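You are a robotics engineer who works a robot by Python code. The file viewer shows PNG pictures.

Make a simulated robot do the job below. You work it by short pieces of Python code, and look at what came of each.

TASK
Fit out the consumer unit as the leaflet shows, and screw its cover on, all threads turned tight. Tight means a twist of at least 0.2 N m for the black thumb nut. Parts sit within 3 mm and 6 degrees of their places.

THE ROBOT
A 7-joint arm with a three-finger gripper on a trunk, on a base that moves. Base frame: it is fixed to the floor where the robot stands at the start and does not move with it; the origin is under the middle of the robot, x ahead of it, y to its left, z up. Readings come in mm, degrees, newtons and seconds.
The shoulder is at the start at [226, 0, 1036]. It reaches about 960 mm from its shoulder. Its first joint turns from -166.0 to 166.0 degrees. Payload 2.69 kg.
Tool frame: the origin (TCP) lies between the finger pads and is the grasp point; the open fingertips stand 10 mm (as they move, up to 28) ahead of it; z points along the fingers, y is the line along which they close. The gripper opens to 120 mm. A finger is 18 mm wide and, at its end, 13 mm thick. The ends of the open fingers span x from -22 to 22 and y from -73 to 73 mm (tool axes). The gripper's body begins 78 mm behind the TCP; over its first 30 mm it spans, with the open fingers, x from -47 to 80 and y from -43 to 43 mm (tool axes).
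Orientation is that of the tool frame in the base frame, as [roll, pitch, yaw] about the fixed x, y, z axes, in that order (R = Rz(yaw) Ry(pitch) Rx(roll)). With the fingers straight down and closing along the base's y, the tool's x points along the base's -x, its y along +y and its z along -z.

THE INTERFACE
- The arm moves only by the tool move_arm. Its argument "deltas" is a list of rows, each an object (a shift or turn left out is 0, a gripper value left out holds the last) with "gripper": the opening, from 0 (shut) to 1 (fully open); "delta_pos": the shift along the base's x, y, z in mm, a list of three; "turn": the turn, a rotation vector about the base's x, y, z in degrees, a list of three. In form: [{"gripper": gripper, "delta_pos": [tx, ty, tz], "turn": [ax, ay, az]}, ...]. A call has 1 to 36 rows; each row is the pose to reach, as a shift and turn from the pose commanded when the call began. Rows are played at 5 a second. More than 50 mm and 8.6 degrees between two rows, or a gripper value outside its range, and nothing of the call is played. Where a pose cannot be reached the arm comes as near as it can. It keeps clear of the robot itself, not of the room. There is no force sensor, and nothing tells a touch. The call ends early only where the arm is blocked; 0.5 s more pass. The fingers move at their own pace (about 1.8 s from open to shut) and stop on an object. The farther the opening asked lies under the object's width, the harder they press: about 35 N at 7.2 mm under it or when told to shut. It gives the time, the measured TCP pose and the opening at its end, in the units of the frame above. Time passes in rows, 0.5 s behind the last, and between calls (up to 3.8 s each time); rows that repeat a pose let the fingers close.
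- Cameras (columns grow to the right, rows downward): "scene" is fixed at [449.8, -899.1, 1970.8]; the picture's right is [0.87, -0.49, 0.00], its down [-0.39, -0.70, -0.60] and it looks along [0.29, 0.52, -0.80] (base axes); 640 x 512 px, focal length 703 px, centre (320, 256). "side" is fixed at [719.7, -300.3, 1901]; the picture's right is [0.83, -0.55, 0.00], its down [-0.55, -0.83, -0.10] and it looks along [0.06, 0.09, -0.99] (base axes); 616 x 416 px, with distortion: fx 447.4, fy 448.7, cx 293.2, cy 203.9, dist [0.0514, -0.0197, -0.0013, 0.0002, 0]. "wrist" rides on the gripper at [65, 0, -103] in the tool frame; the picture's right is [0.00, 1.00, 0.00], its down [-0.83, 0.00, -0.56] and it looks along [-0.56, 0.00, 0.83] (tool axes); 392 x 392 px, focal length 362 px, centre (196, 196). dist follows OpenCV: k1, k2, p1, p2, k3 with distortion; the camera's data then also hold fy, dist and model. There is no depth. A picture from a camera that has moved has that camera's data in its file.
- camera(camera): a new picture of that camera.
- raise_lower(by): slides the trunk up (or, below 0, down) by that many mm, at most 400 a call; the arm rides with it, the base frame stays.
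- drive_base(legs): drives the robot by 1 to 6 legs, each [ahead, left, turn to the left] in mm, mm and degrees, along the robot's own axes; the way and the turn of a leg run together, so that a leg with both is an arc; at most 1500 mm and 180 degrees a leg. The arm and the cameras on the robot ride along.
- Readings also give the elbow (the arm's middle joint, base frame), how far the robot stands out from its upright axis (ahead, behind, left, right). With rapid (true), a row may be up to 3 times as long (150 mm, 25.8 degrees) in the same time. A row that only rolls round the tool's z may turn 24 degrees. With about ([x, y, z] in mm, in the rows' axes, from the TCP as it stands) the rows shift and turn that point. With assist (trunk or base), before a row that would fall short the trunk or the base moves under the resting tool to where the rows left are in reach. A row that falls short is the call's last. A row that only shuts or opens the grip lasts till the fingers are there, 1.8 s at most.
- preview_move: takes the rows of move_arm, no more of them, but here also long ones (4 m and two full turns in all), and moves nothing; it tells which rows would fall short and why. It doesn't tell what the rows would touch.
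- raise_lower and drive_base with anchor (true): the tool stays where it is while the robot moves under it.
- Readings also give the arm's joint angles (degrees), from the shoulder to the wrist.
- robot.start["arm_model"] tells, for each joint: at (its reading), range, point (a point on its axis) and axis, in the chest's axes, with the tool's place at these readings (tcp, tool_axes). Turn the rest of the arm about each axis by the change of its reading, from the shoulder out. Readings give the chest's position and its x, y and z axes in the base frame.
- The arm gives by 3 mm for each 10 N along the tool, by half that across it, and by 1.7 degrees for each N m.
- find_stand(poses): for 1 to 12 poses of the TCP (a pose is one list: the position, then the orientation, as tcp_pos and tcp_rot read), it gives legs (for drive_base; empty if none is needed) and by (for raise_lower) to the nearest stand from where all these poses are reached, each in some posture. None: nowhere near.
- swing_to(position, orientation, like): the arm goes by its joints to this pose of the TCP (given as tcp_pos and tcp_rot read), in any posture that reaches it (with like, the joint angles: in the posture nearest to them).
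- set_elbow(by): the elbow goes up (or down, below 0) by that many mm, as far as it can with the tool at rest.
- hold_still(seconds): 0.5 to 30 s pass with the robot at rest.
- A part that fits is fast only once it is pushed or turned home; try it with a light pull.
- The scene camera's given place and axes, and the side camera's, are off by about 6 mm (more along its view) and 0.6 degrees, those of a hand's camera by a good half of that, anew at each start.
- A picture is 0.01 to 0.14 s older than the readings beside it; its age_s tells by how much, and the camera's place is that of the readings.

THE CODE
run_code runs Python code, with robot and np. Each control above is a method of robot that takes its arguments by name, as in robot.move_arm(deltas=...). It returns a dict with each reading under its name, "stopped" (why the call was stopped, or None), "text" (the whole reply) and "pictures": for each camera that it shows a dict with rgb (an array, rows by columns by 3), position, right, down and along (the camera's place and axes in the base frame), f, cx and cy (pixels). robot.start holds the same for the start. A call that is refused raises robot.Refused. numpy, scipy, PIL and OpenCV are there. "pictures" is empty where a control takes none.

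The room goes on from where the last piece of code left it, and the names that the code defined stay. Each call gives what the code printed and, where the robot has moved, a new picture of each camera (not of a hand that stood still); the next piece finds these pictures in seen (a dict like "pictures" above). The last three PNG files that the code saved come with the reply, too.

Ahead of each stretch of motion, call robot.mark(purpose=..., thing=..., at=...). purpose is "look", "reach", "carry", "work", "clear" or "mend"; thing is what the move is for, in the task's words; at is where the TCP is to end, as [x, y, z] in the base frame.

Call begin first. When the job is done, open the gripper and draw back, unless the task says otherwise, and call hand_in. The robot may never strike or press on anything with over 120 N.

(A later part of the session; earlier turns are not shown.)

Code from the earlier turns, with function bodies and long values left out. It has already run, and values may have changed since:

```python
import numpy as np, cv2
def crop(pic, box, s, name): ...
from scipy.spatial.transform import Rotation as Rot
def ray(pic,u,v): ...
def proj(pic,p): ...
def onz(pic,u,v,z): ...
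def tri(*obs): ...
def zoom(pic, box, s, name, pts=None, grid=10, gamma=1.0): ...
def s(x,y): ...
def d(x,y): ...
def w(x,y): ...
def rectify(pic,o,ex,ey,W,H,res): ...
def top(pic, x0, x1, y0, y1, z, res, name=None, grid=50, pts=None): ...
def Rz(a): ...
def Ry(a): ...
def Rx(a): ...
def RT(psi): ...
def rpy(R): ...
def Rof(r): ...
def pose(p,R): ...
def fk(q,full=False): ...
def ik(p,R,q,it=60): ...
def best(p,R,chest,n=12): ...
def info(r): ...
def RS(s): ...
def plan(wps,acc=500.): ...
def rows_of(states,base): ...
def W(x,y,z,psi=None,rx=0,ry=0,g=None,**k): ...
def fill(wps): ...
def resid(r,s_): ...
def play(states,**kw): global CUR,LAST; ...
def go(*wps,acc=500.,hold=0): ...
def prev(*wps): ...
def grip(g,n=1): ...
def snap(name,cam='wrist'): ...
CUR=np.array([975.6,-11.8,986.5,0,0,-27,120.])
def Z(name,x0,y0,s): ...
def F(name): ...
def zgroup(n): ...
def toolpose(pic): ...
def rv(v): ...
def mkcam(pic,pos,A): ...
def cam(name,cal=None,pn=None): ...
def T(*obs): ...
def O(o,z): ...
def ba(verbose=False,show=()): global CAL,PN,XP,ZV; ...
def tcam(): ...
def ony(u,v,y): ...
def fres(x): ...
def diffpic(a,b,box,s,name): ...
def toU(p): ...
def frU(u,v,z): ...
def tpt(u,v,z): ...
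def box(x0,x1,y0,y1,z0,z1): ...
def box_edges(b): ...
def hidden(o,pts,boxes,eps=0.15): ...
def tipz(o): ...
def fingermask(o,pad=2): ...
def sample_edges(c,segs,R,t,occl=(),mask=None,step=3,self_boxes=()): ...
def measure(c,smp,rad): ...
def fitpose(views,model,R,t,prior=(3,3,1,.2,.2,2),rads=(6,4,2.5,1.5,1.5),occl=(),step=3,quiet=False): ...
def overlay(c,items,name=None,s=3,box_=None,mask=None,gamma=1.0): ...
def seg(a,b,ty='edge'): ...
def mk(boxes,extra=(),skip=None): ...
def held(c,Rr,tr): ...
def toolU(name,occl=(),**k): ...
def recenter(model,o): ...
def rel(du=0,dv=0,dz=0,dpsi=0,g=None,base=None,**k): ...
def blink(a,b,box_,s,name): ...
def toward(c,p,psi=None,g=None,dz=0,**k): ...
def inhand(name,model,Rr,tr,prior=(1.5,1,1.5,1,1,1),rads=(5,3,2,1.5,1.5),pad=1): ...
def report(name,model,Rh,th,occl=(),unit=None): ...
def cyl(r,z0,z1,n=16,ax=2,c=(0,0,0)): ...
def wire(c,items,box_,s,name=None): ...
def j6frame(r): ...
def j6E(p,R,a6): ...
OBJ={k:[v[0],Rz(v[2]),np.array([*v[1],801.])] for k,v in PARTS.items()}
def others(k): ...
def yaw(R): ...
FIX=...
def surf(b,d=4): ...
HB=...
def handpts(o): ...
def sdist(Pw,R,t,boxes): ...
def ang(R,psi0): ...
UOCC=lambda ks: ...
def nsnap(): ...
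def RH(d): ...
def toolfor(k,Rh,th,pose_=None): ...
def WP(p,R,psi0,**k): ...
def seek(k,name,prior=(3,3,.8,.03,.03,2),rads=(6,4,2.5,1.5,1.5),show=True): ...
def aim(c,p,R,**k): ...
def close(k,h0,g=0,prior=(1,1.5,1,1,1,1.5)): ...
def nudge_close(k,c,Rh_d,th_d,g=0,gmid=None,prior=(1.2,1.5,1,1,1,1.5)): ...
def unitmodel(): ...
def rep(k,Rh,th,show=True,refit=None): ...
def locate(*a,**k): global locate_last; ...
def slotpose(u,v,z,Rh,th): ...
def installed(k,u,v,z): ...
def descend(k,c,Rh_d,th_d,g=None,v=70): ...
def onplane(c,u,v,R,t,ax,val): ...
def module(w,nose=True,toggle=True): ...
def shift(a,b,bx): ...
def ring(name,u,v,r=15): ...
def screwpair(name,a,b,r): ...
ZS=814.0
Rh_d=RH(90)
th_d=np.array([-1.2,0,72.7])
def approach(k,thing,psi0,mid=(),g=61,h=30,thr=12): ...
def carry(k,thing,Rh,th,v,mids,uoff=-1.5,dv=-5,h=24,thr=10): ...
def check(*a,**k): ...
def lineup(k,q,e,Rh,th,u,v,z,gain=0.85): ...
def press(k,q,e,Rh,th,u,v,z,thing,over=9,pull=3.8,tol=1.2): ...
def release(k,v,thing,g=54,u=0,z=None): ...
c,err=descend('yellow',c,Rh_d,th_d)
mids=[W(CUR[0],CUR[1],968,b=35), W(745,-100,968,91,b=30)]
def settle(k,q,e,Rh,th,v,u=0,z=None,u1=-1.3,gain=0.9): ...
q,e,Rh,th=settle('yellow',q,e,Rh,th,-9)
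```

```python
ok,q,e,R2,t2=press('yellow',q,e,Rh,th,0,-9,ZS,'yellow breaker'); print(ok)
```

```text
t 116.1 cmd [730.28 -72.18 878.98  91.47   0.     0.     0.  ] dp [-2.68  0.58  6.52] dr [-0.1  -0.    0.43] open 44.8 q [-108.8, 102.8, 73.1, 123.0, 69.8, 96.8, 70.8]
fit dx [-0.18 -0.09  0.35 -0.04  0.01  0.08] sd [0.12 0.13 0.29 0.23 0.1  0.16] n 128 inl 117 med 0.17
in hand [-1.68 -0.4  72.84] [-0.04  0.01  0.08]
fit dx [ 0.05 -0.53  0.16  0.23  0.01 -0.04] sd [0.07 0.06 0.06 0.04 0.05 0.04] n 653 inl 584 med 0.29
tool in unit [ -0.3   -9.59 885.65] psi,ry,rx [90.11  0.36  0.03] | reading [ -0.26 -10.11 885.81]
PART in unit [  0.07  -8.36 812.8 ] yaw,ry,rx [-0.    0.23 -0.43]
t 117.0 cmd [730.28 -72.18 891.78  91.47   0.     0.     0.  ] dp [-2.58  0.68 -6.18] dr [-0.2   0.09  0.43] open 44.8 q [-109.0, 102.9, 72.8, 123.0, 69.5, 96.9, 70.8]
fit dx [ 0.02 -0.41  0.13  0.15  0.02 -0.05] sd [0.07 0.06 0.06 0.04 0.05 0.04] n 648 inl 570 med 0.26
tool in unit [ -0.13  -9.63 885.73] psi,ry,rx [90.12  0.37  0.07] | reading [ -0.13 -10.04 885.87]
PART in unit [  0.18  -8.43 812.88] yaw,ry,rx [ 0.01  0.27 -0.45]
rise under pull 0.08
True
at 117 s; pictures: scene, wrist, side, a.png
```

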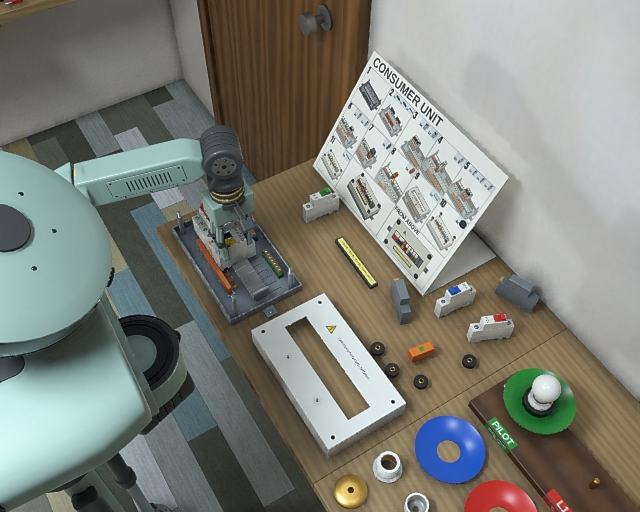

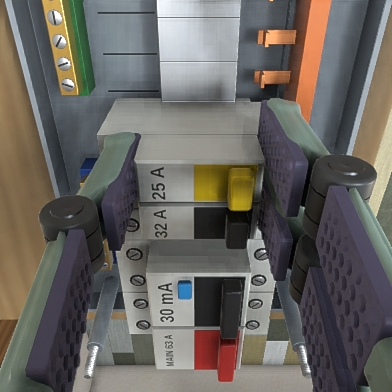

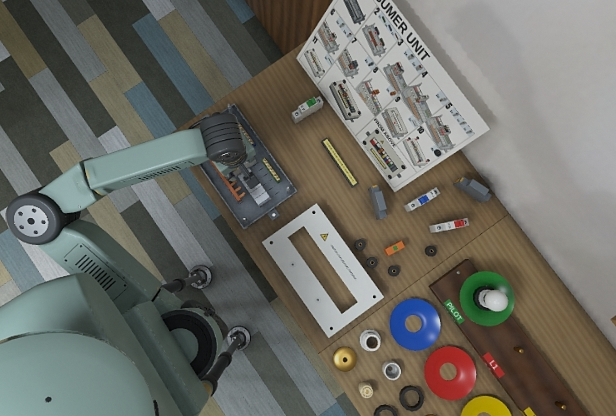

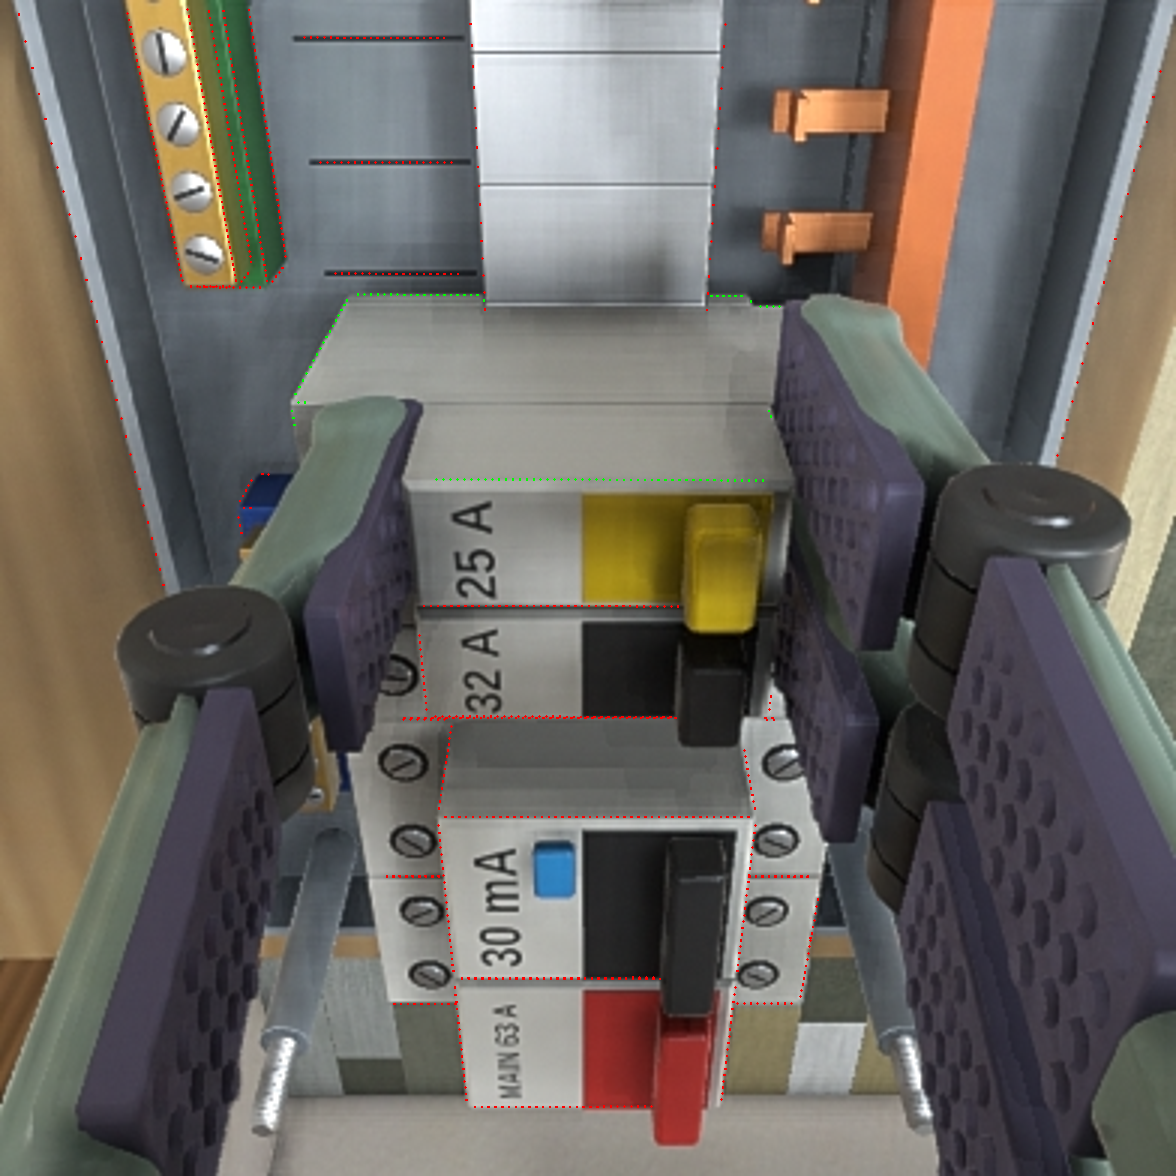

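```python
print(list(FIX.keys()) if isinstance(FIX,dict) else len(FIX))
for k in OBJ: print(k,OBJ[k][2],'%.1f'%yaw(OBJ[k][1]))
```

```text
['leaflet', 'wall', 'table', 'unit', 'lamp']
main [724.66  29.45 814.1 ] 2.0
rcd [725.92  -6.53 814.1 ] 2.0
spd [726.86 -33.52 814.  ] 2.0
green [944.45 -37.35 800.84] 178.2
black [727.49 -51.51 814.  ] 2.0
yellow [ 950.95 -395.92  800.89] -1.9
blue [1051.68 -376.01  800.98] -2.7
red [1070.29 -462.7   800.9 ] 158.8
blank1 [ 958.85 -322.27  800.96] -108.4
blank2 [1166.25 -422.78  800.9 ] -67.7
nbar [783.85  -3.51 804.5 ] 2.0
bus [680.23 -62.16 805.  ] 2.0
ebar [ 787.68 -113.44  804.6 ] 2.0
cover [ 759.  -379.3  801. ] 2.0
strip [ 940. -186.  801.] 0.0
cart [ 931. -432.  801.] -2.0
at 117 s; pictures: none, as the robot has not moved
```

```python
def clear_at(p,R,o,skip=()):
    Pw=handpts(o)@R.T+p; res={}
    for n,(R_,t,bx) in list(FIX.items())+[(n,(R_,t,m['b'])) for n,(m,R_,t) in OBJ.items()]:
        if n in skip: continue
        d_=sdist(Pw,R_,t,bx)
        if d_<25: res[n]=round(float(d_),1)
    return res
def leanRh(d,lean,piv=(0,0,53),th0=(-1.2,0,72.7)):
    """part pose in the tool when the tool leans about its y by lean degrees round a point of the part"""
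    Rh0=RH(d); th0=np.array(th0,float); pv=Rh0@np.array(piv,float)+th0
    Q=Rot.from_euler('y',lean,degrees=True).as_matrix()
    return Q@Rh0, Q@(th0-pv)+pv
for lean in (0,5,10,15,-5,-10):
    Rh_,th_=leanRh(90,lean); pg,Rg_=toolfor('blue',Rh_,th_)
    print(lean,pg,ang(Rg_,90),'z',Rg_[:,2],[clear_at(pg-Rg_[:,2]*h,Rg_,61,('table','yellow')) for h in (0,30,60)])
print(FIX['leaflet'])
```

```text
0 [1051.62 -377.21  873.68] (np.float64(87.30285390560778), np.float64(5.966211610345991e-05), np.float64(-9.562828280913004e-05)) z [ 0.  0. -1.] [{'blue': 4.3}, {'blue': 11.8}, {}]
5 [1051.54 -378.92  873.5 ] (np.float64(87.31311061688075), np.float64(4.994548828354521), np.float64(-0.23508088609805242)) z [ 0.    0.09 -1.  ] [{'blue': 3.5}, {'blue': 11.6}, {}]
10 [1051.46 -380.61  873.18] (np.float64(87.34378706601984), np.float64(9.989205235636133), np.float64(-0.4682809357267205)) z [ 0.01  0.17 -0.98] [{'blue': 2.6}, {'blue': 11.4}, {}]
15 [1051.38 -382.26  872.7 ] (np.float64(87.39465279350358), np.float64(14.984191007840401), np.float64(-0.6979246165117269)) z [ 0.01  0.26 -0.97] [{'blue': 1.8}, {'blue': 11.3}, {}]
-5 [1051.7  -375.49  873.71] (np.float64(87.31309396595833), np.float64(-4.994429435832522), np.float64(0.23489035571899447)) z [-0.   -0.09 -1.  ] [{'leaflet': 20.5, 'blue': 3.6}, {'leaflet': 24.6, 'blue': 11.5}, {}]
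-10 [1051.78 -373.78  873.59] (np.float64(87.34375388924138), np.float64(-9.989085640306206), np.float64(0.4680925784896376)) z [-0.01 -0.17 -0.98] [{'leaflet': 11.6, 'blue': 2.7}, {'leaflet': 16.1, 'blue': 11.5}, {'leaflet': 24.8}]
(array([[ 0.5 , -0.04, -0.86],
       [ 0.02,  1.  , -0.03],
       [ 0.87,  0.  ,  0.5 ]]), array([1013.54, -326.29,  804.  ]), [array([[  0.  ,   0.  ,  -2.  ],
       [300.49, 421.  ,   2.  ]])])
at 117 s; pictures: none, as the robot has not moved
```

```python
for z0 in range(-260,-70,20):
    s=HB[(HB[:,2]>=z0)&(HB[:,2]<z0+20)]
    if len(s): print(z0,s[:,:2].min(0),s[:,:2].max(0))
R_,t_,bx=FIX['leaflet']; print(R_@np.array([300.5,0,0])+t_, R_@np.array([0,421,0])+t_)
pg,Rg_=toolfor('blue',Rh_d,th_d); Pw=handpts(61)@Rg_.T+pg; print(sdist(Pw,R_,t_,bx))
from PIL import Image
im=Image.fromarray(seen['scene']['rgb']).crop((330,130,560,380)).resize((920,1000),Image.LANCZOS); im.save('a.png')
```

```text
-260 [-49.14 -48.61] [48.77 48.81]
-240 [-49.75 -49.73] [49.78 49.94]
-220 [-42.3  -44.36] [46.46 46.31]
-200 [-33.8  -34.09] [33.69 33.  ]
-180 [-33. -33.] [33. 33.]
-160 [-33. -33.] [33. 33.]
-140 [-47. -40.] [82. 40.]
-120 [-47. -40.] [82. 40.]
-100 [-47. -40.] [82. 40.]
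-80 [-27. -40.] [27. 40.]
[1164.01 -320.79 1064.06] [998.19  94.43 804.  ]
29.020911091699062
at 117 s; pictures: a.png
```

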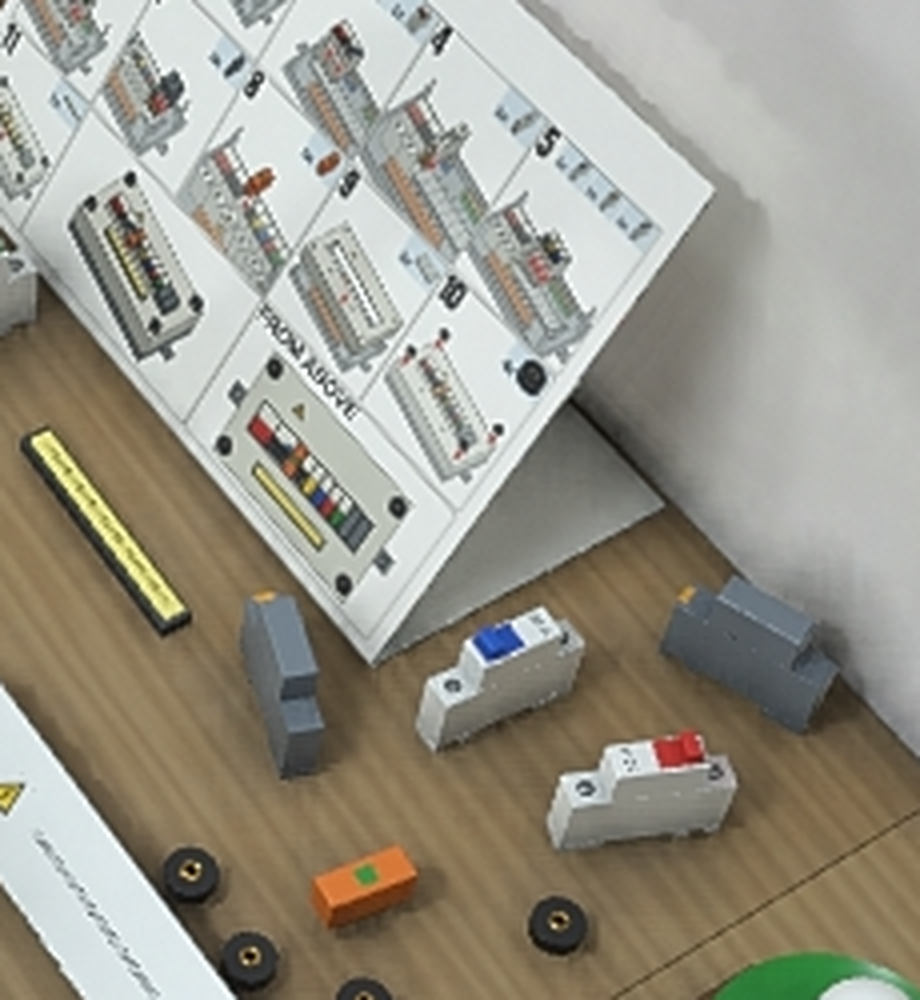

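```python
release('yellow',-9,'yellow breaker')
c=approach('blue','blue breaker',90,[rel(0,-2,50,b=30),W(960,-365,935,88,b=50)],thr=25)
```

```text
t 117.7 cmd [730.28 -72.18 888.48  91.47   0.     0.    54.  ] dp [ 0.22  2.28 -1.38] dr [-0.2   0.09  0.43] open 54.2 q [-108.6, 102.9, 72.9, 122.7, 69.6, 96.9, 70.8]
[1051.62 -377.21  873.68] (np.float64(87.30285390560778), np.float64(5.966211610345991e-05), np.float64(-9.562828280913004e-05))
clearance {'spd': (9.3, [730.0, -72.0, 888.0]), 'black': (2.2, [730.0, -72.0, 888.0]), 'yellow': (2.3, [730.0, -72.0, 888.0]), 'blue': (11.3, [1053.0, -378.0, 905.0])}
14 rows; every row is in reach
t 121.1 cmd [1052.82 -378.21  904.88   87.3     0.     -0.     61.  ] dp [ 0.18  3.41 -0.78] dr [-0.11 -0.19 -0.  ] open 60.8 q [-35.2, 108.0, 88.2, 74.7, 73.1, 96.2, 52.1]
fit dx [ 0.46  0.41 -0.54  0.    0.    0.16] sd [0.06 0.09 0.23 0.03 0.03 0.09] n 198 inl 176 med 0.19
blue at [1052.14 -375.6   800.44] yaw -2.5 in tool [  0.7    0.76 103.47]
at 121 s; pictures: scene, wrist, side, a.png
```

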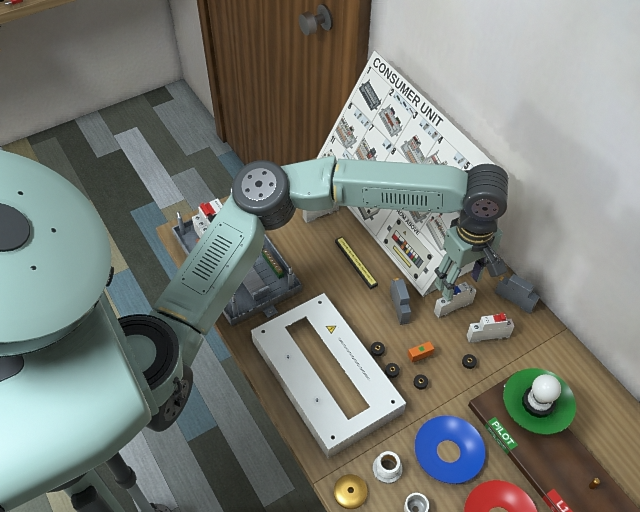

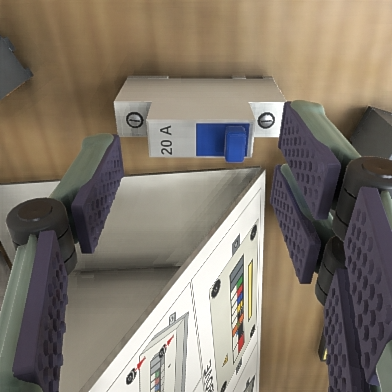

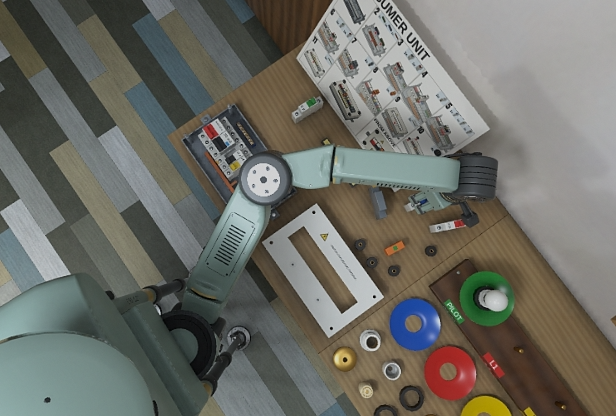

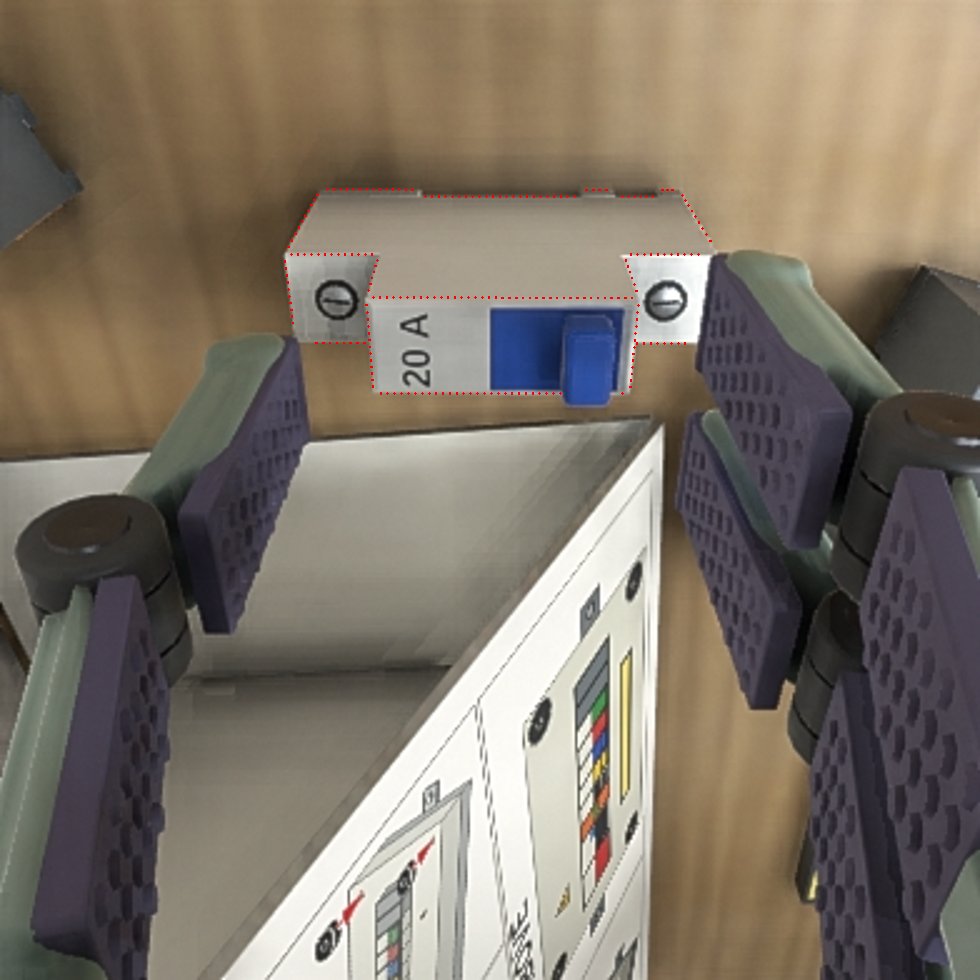

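```python
c,err=descend('blue',c,Rh_d,th_d)
if np.abs(err).max()<2.5:
    Rh,th=nudge_close('blue',c,Rh_d,th_d,gmid=55,prior=(1.2,1,1,.3,.3,.7))
```

```text
t 122.1 cmd [1052.28 -380.23  874.11   87.31    0.      0.     61.  ] dp [-1.28  3.13 -1.61] dr [-0.1   0.   -0.11] open 60.8 q [-35.7, 105.7, 89.8, 77.1, 74.7, 93.6, 50.9]
fit dx [ 0.11  0.21  1.26 -0.02  0.02 -0.09] sd [0.06 0.08 0.16 0.04 0.05 0.1 ] n 203 inl 177 med 0.17
blue at [1052.25 -375.39  801.71] yaw -2.6 in tool [-1.56 -0.49 70.5 ]
grasp error [-0.36 -0.49 -2.2 ]
t 123.3 cmd [1052.85 -380.03  876.3    87.27   -0.02    0.02    0.  ] dp [-0.55  1.93 -0.7 ] dr [0.02 0.08 0.23] open 44.4 q [-35.6, 105.9, 89.7, 76.7, 74.5, 93.8, 50.8]
fit dx [-0.26  0.27  1.17 -0.   -0.26  0.17] sd [0.13 0.14 0.35 0.24 0.1  0.17] n 129 inl 124 med 0.15
in hand [-1.46 -0.13 73.87] [-0.   -0.26  0.17]
at 123 s; pictures: scene, wrist, side, a.png
```

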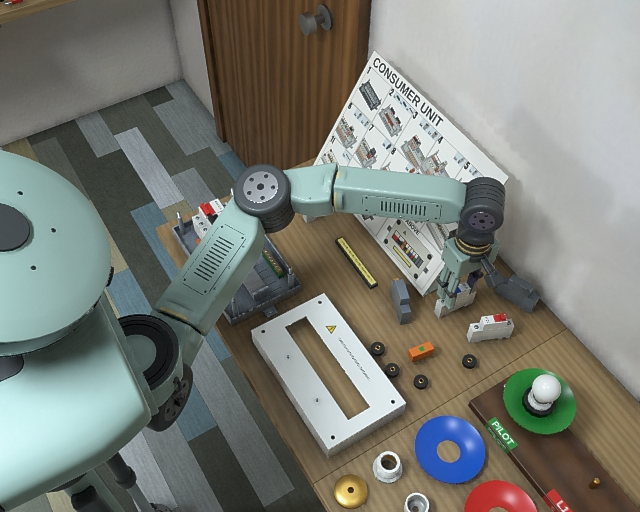

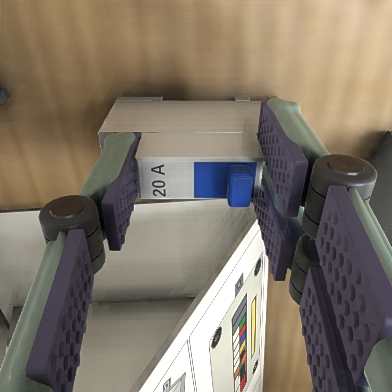

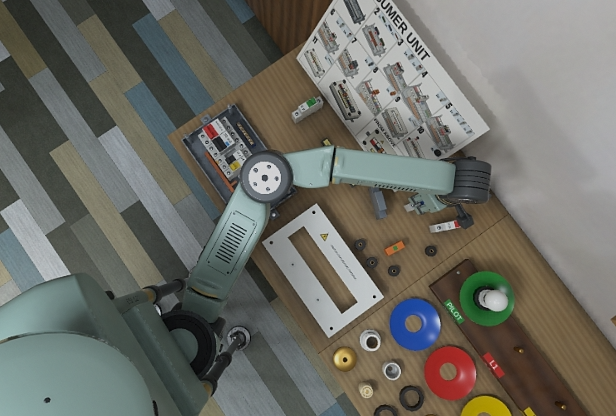

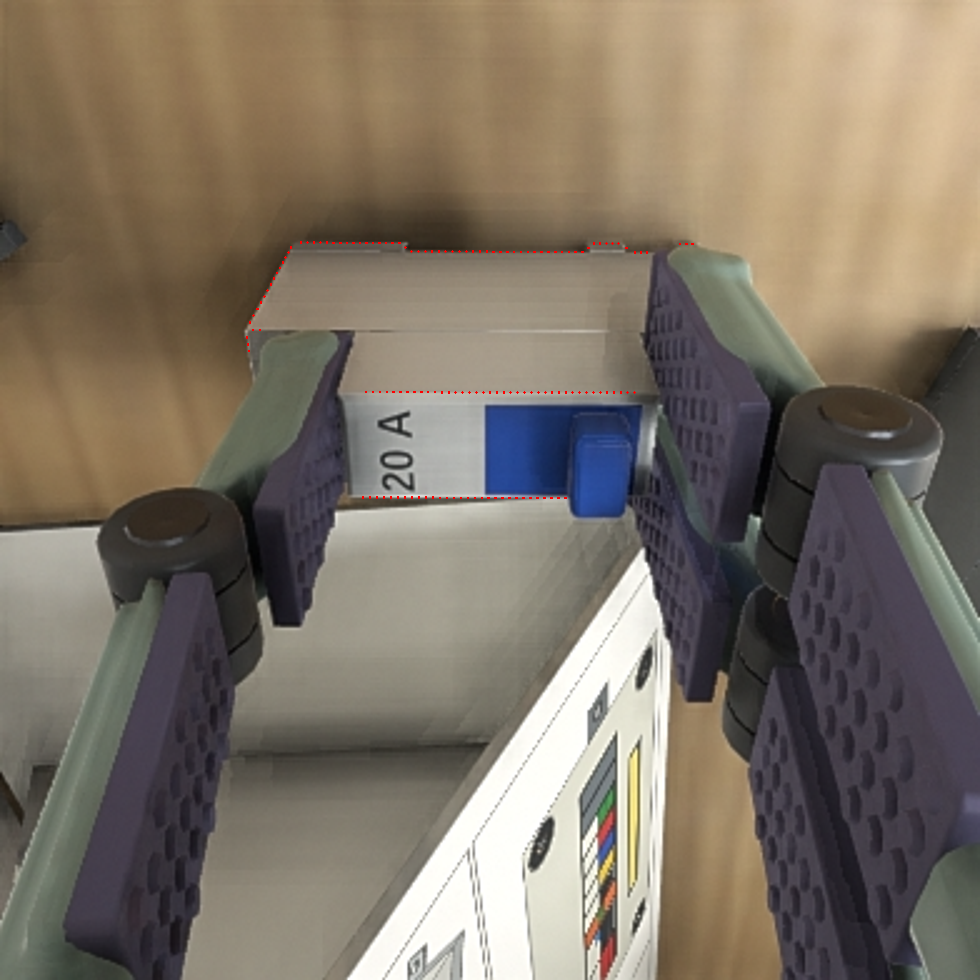

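```python
mids=[W(CUR[0]-6,CUR[1],972,b=40), W(748,-115,970,91,b=30)]
q,e,Rh,th=carry('blue','blue breaker',Rh,th,-27,mids,thr=20)
```

```text
clearance {'leaflet': (19.5, [1005.0, -343.0, 971.0]), 'ebar': (19.4, [729.0, -95.0, 914.0]), 'yellow': (2.4, [729.0, -95.0, 914.0]), 'black': (14.7, [729.0, -95.0, 914.0]), 'bus': (13.1, [729.0, -95.0, 914.0])}
14 rows; every row is in reach
t 126.5 cmd [729.33 -94.87 914.37  91.92   0.     0.     0.  ] dp [-2.63  0.97  1.13] dr [-0.5  -0.02  0.28] open 44.4 q [-108.2, 105.0, 69.0, 123.9, 65.3, 98.0, 67.5]
fit dx [ 0.06  0.07 -0.06 -0.06  0.08  0.16] sd [0.13 0.13 0.31 0.18 0.1  0.15] n 131 inl 104 med 0.19
in hand [-1.4  -0.06 73.8 ] [-0.06  0.08  0.16]
fit dx [-0.51 -0.11  1.16 -0.01  0.02 -0.03] sd [0.1  0.09 0.08 0.04 0.06 0.03] n 710 inl 636 med 0.26
tool in unit [ -1.57 -32.52 913.38] psi,ry,rx [90.32  0.43 -0.01] | reading [ -2.08 -32.61 914.54]
PART in unit [ -1.49 -31.67 839.57] yaw,ry,rx [-0.    0.04 -0.25]
at 127 s; pictures: scene, wrist, side, a.png
```

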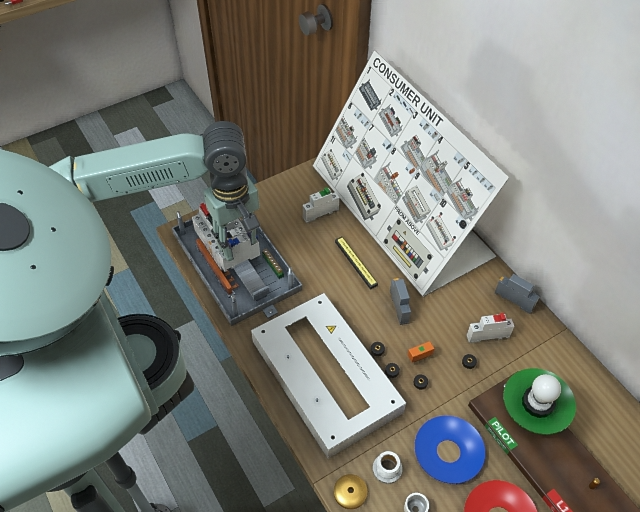

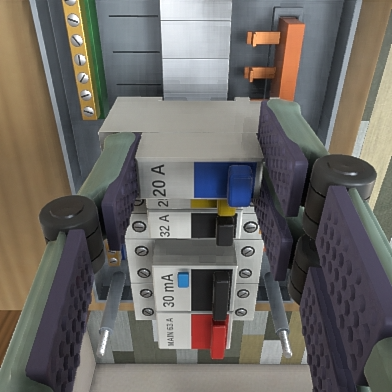

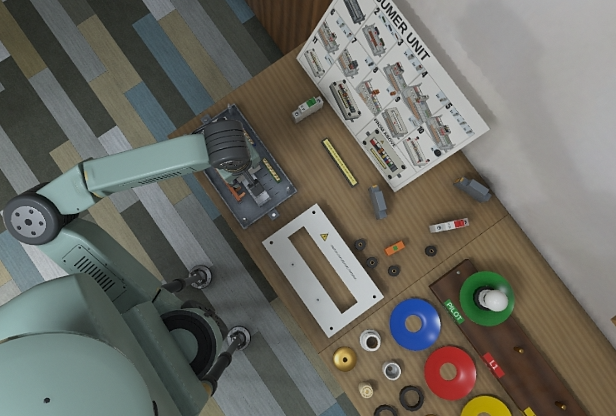

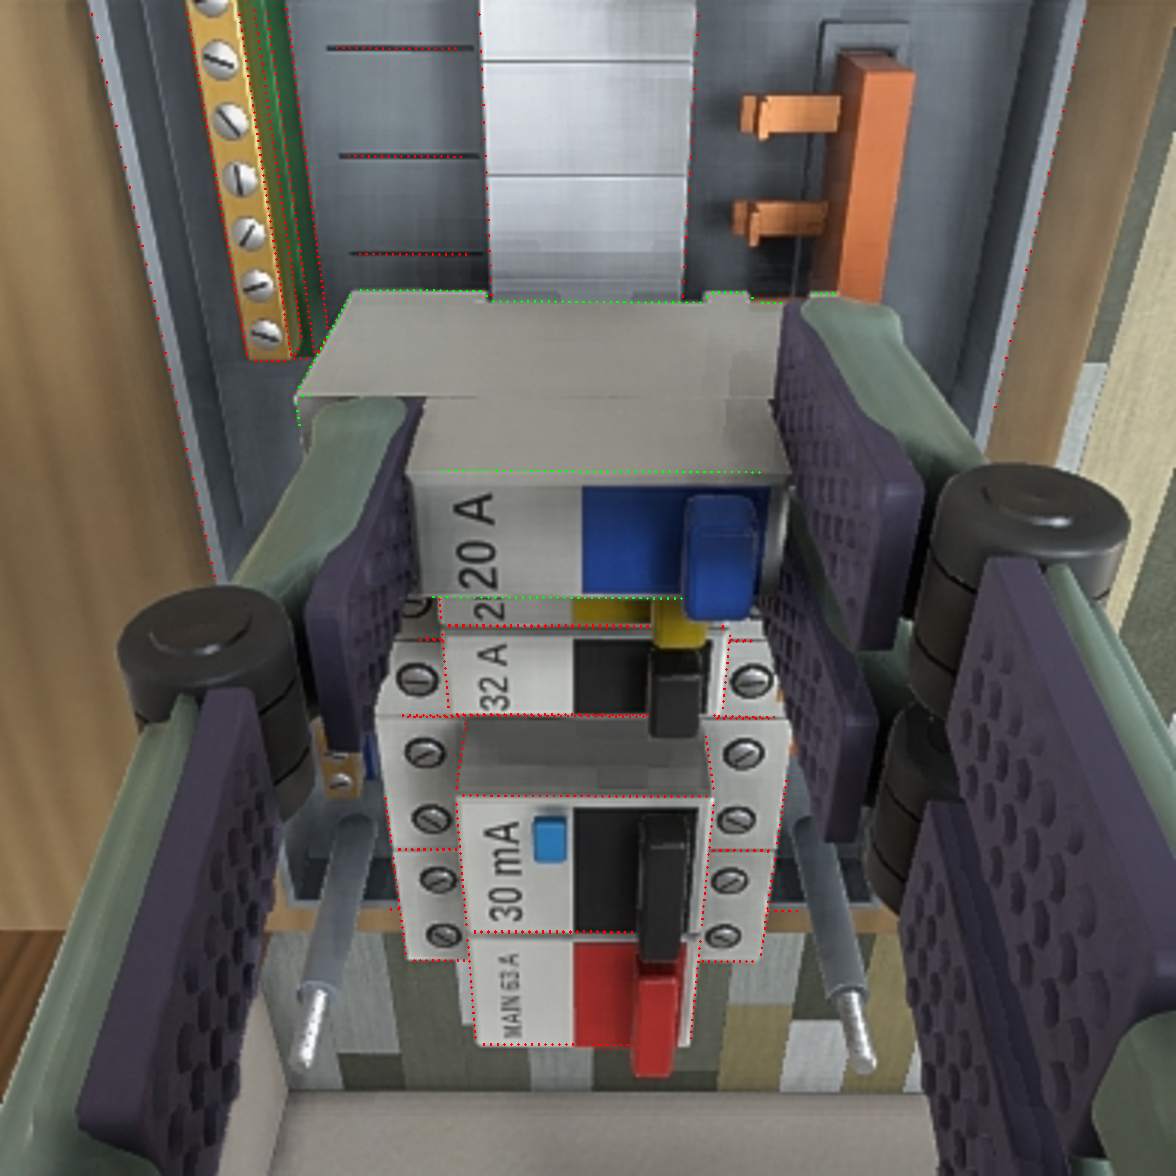

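```python
def seat(k,thing,q,e,Rh,th,v):
    q,e,Rh,th=settle(k,q,e,Rh,th,v)
    if abs(q[0])<1.2 and abs(q[1]-v)<1.2 and abs(e[0])<1.0:
        return press(k,q,e,Rh,th,0,v,ZS,thing)
    print('not lined up'); return None,q,e,Rh,th
ok,q,e,R2,t2=seat('blue','blue breaker',q,e,Rh,th,-27); print(ok)
```

```text
t 127.5 cmd [730.47 -90.56 899.81  91.92   0.     0.     0.  ] dp [-2.57  2.16 -0.11] dr [-0.31  0.19  0.38] open 44.4 q [-108.0, 104.0, 71.1, 124.1, 67.2, 97.2, 67.8]
fit dx [-1.02 -0.73  1.11  0.23 -0.02 -0.02] sd [0.08 0.08 0.06 0.04 0.05 0.03] n 696 inl 638 med 0.25
tool in unit [ -0.22 -27.59 898.76] psi,ry,rx [90.44  0.58  0.21] | reading [ -1.26 -28.27 899.87]
PART in unit [ -0.44 -26.93 824.94] yaw,ry,rx [ 0.11  0.27 -0.4 ]
t 128.7 cmd [730.91 -90.61 879.86  91.86   0.     0.     0.  ] dp [-1.91  2.01  8.44] dr [-0.3  -0.01  0.24] open 44.4 q [-108.0, 103.1, 72.4, 125.0, 68.8, 96.3, 67.6]
fit dx [-0.25 -0.11  0.42 -0.05 -0.13 -0.05] sd [0.12 0.14 0.32 0.23 0.1  0.14] n 129 inl 118 med 0.16
in hand [-1.65 -0.17 74.22] [-0.05 -0.13 -0.05]
fit dx [-0.07 -0.49  0.6   0.25  0.04 -0.13] sd [0.07 0.06 0.06 0.03 0.05 0.03] n 735 inl 674 med 0.28
tool in unit [ -0.24 -27.78 887.94] psi,ry,rx [90.41  0.59 -0.08] | reading [ -0.33 -28.26 888.54]
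PART in unit [  0.03 -26.89 813.71] yaw,ry,rx [ 0.13  0.03 -0.28]
t 129.5 cmd [730.91 -90.61 892.66  91.86   0.     0.     0.  ] dp [-1.81  2.01 -4.36] dr [-0.3  -0.01  0.24] open 44.4 q [-108.2, 103.2, 72.1, 125.1, 68.6, 96.4, 67.6]
fit dx [-0.05 -0.49  0.67  0.22  0.04 -0.14] sd [0.07 0.06 0.06 0.03 0.05 0.03] n 730 inl 675 med 0.28
tool in unit [ -0.19 -27.77 887.9 ] psi,ry,rx [90.41  0.57 -0.06] | reading [ -0.25 -28.25 888.57]
PART in unit [  0.06 -26.85 813.67] yaw,ry,rx [ 0.14  0.04 -0.26]
rise under pull -0.04
True
at 130 s; pictures: scene, wrist, side, a.png
```

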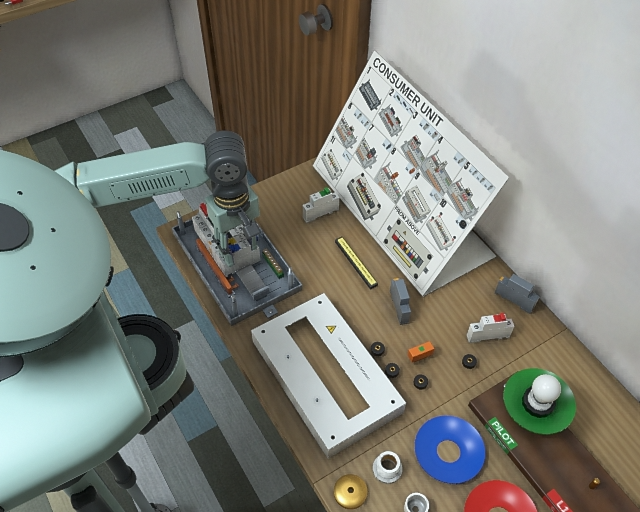

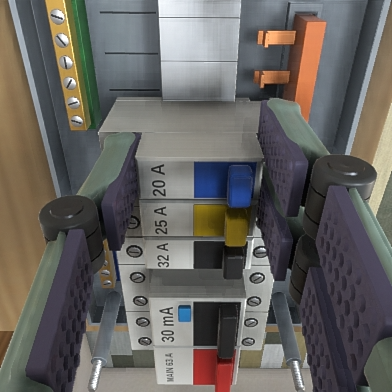

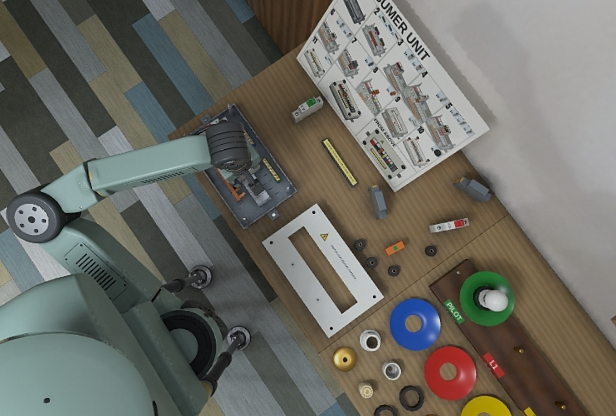

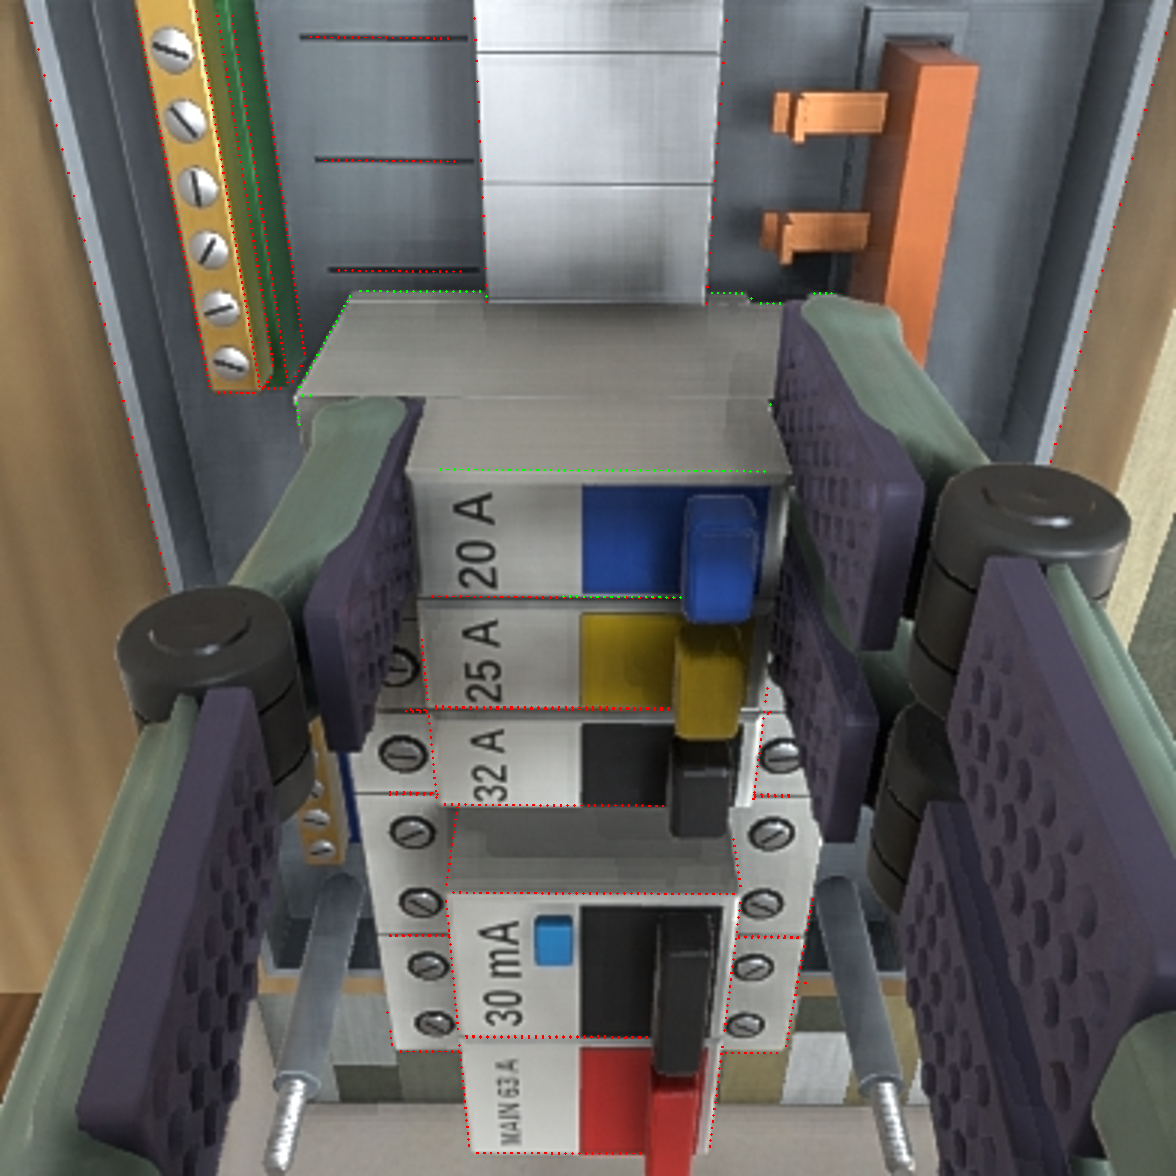

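```python
release('blue',-27,'blue breaker')
c=approach('red','red breaker',250,[rel(0,-2,50,b=30)],thr=25)
```

```text
t 130.2 cmd [730.91 -90.61 889.36  91.86   0.     0.    54.  ] dp [-1.31  1.61 -2.06] dr [-0.3  -0.01  0.24] open 54.4 q [-107.8, 103.1, 72.5, 125.0, 68.9, 96.2, 67.4]
[1070.72 -461.58  873.6 ] (np.float64(248.80859936727524), np.float64(5.5080626464423286e-05), np.float64(-7.549119020022626e-05))
clearance {'black': (8.6, [731.0, -91.0, 889.0]), 'yellow': (2.4, [731.0, -91.0, 903.0]), 'blue': (2.4, [731.0, -91.0, 889.0]), 'red': (13.6, [1072.0, -463.0, 905.0])}
23 rows; every row is in reach
t 135.4 cmd [1071.92 -462.58  904.8   248.81    0.     -0.     61.  ] dp [-1.22  2.78 -2.9 ] dr [-0.07 -0.19  0.09] open 60.2 q [-22.4, 111.6, 96.5, 65.6, 67.7, 93.0, -111.6]
fit dx [-0.29 -0.11 -0.32  0.01 -0.01 -0.09] sd [0.07 0.09 0.23 0.03 0.03 0.11] n 196 inl 176 med 0.19
red at [1070.   -462.81  800.58] yaw 158.7 in tool [ -3.16   0.57 101.65]
at 135 s; pictures: scene, wrist, side, a.png
```

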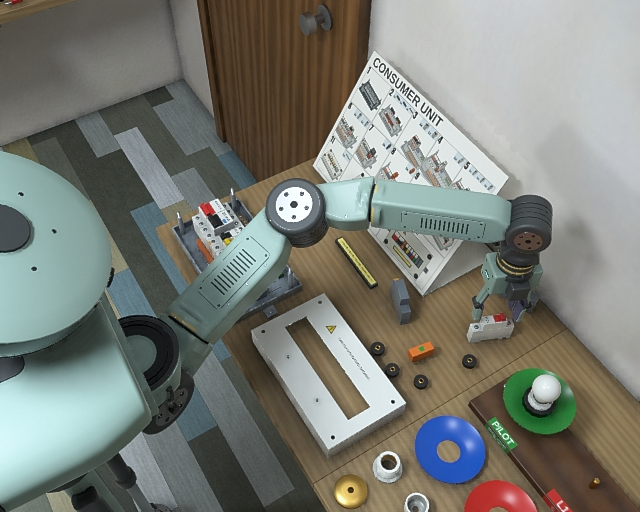

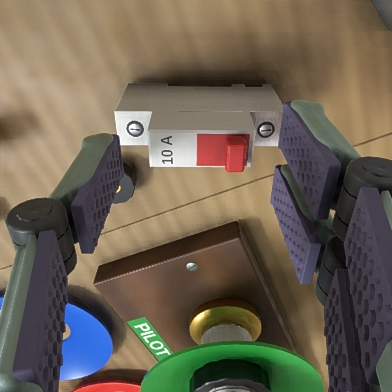

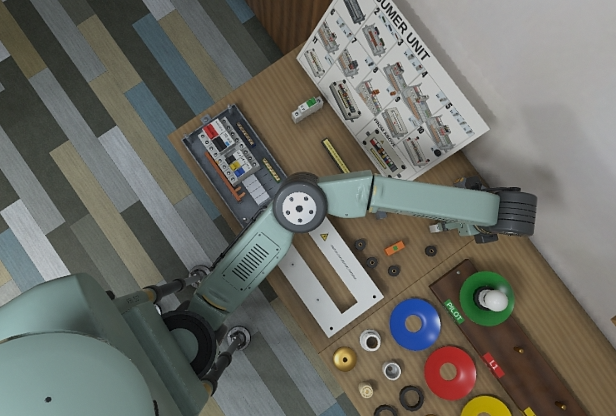

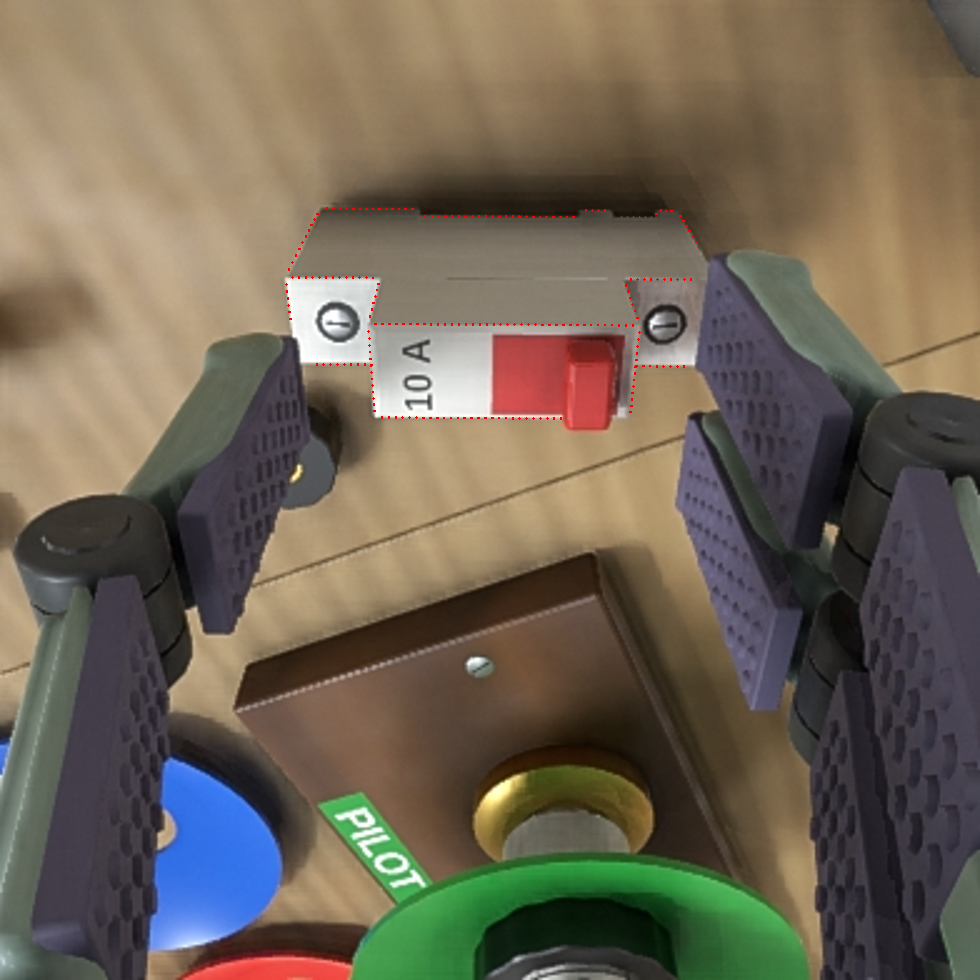

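```python
c,err=descend('red',c,Rh_d,th_d)
if np.abs(err).max()<2.5:
    Rh,th=nudge_close('red',c,Rh_d,th_d,gmid=55,prior=(1.2,1,1,.3,.3,.7))
```

```text
t 136.4 cmd [1072.1  -464.72  875.85  248.42    0.01   -0.01   61.  ] dp [-1.8   2.72 -1.05] dr [-0.05 -0.09  0.38] open 60.2 q [-22.7, 109.7, 97.7, 67.5, 68.9, 90.6, -112.6]
fit dx [-0.54  0.3   0.81  0.04 -0.03 -0.14] sd [0.06 0.08 0.17 0.04 0.05 0.11] n 199 inl 182 med 0.19
red at [1069.45 -462.52  801.39] yaw 158.6 in tool [-0.87 -0.8  73.34]
grasp error [ 0.33 -0.8   0.64]
t 137.6 cmd [1072.1  -464.72  875.85  248.42    0.01   -0.01    0.  ] dp [-1.8   2.82 -0.85] dr [-0.09 -0.18  0.28] open 44.9 q [-22.7, 109.7, 97.7, 67.6, 68.9, 90.5, -112.2]
fit dx [-0.09  0.47  0.11  0.04  0.02  0.18] sd [0.13 0.16 0.37 0.26 0.11 0.17] n 125 inl 111 med 0.13
in hand [-0.95  0.07 73.45] [0.04 0.02 0.18]
at 138 s; pictures: scene, wrist, side, a.png
```

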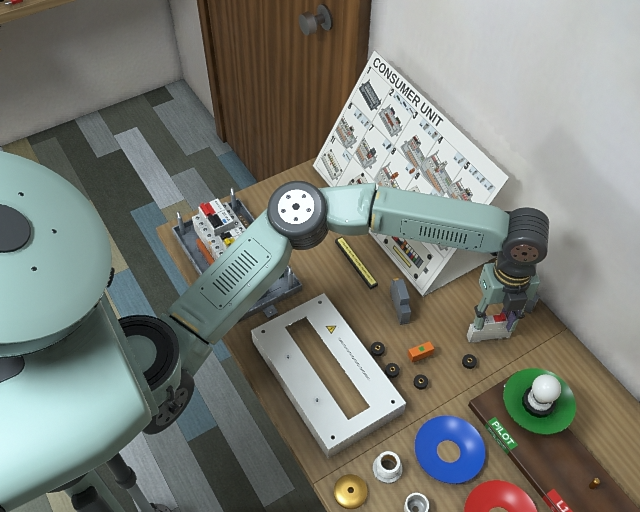

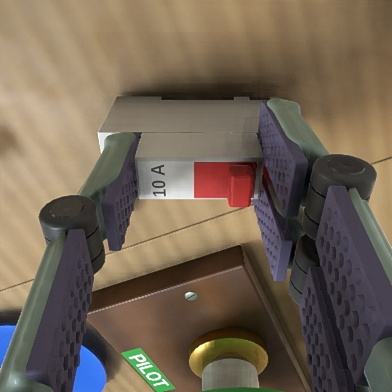

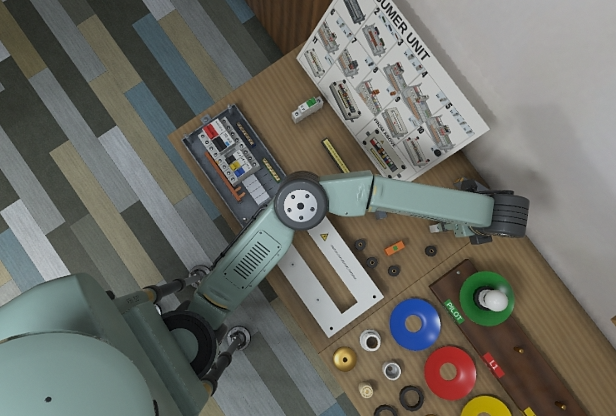

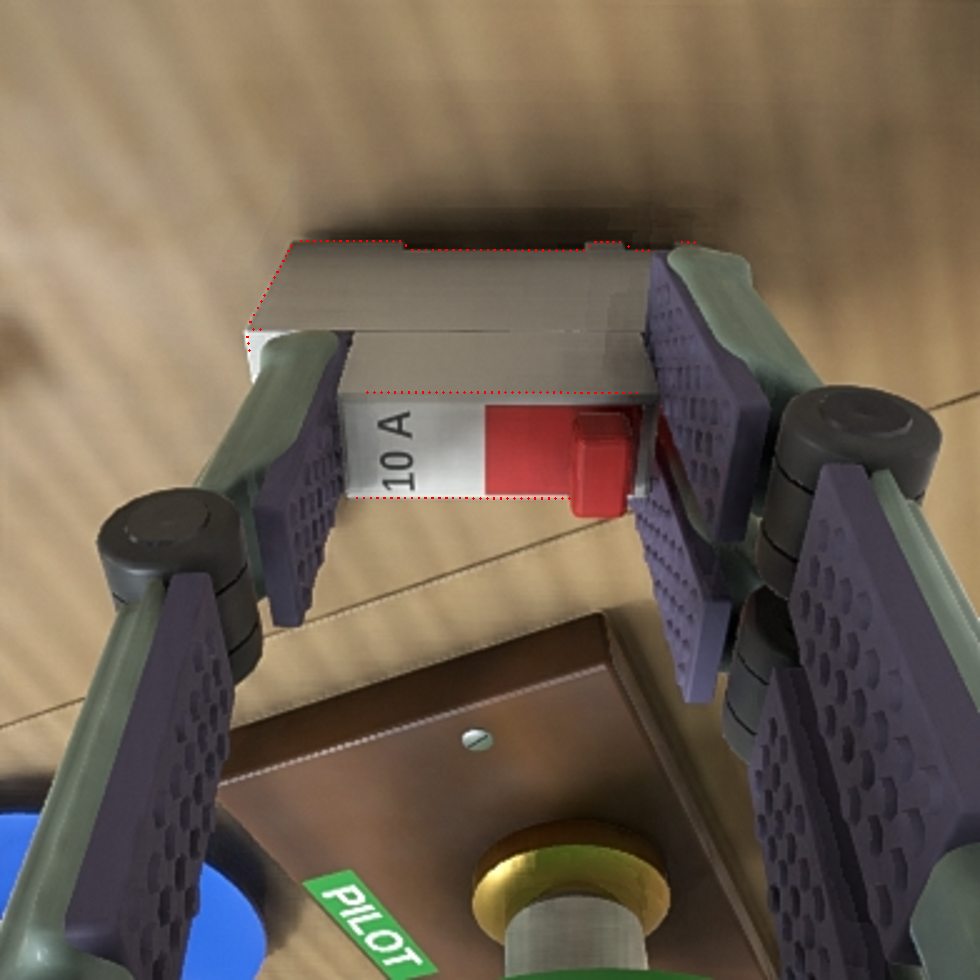

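```python
mids=[W(CUR[0]-25,CUR[1]+18,968,240,b=40), W(750,-128,970,95,b=30)]
q,e,Rh,th=carry('red','red breaker',Rh,th,-45,mids,thr=20)
```

```text
clearance {'ebar': (19.4, [730.0, -113.0, 914.0]), 'blue': (2.3, [730.0, -113.0, 914.0]), 'yellow': (14.6, [730.0, -113.0, 914.0]), 'bus': (13.1, [730.0, -113.0, 914.0])}
24 rows; every row is in reach
t 142.8 cmd [ 730.2  -112.69  913.95   91.93    0.      0.      0.  ] dp [-1.1   1.99 -2.45] dr [-0.19 -0.21  0.17] open 44.9 q [-105.6, 102.0, 67.1, 126.0, 66.3, 100.6, 62.8]
fit dx [ 0.05 -0.25 -0.13 -0.03 -0.01  0.03] sd [0.12 0.14 0.31 0.18 0.1  0.13] n 131 inl 110 med 0.18
in hand [-0.9  -0.18 73.32] [-0.03 -0.01  0.03]
fit dx [-0.32  0.1   0.41  0.13  0.01  0.02] sd [0.09 0.08 0.07 0.04 0.05 0.03] n 780 inl 703 med 0.25
tool in unit [ -0.43 -50.47 911.13] psi,ry,rx [90.26  0.33 -0.16] | reading [ -0.75 -50.36 911.54]
PART in unit [ -0.05 -49.99 837.8 ] yaw,ry,rx [ 0.05 -0.18 -0.33]
at 143 s; pictures: scene, wrist, side, a.png
```

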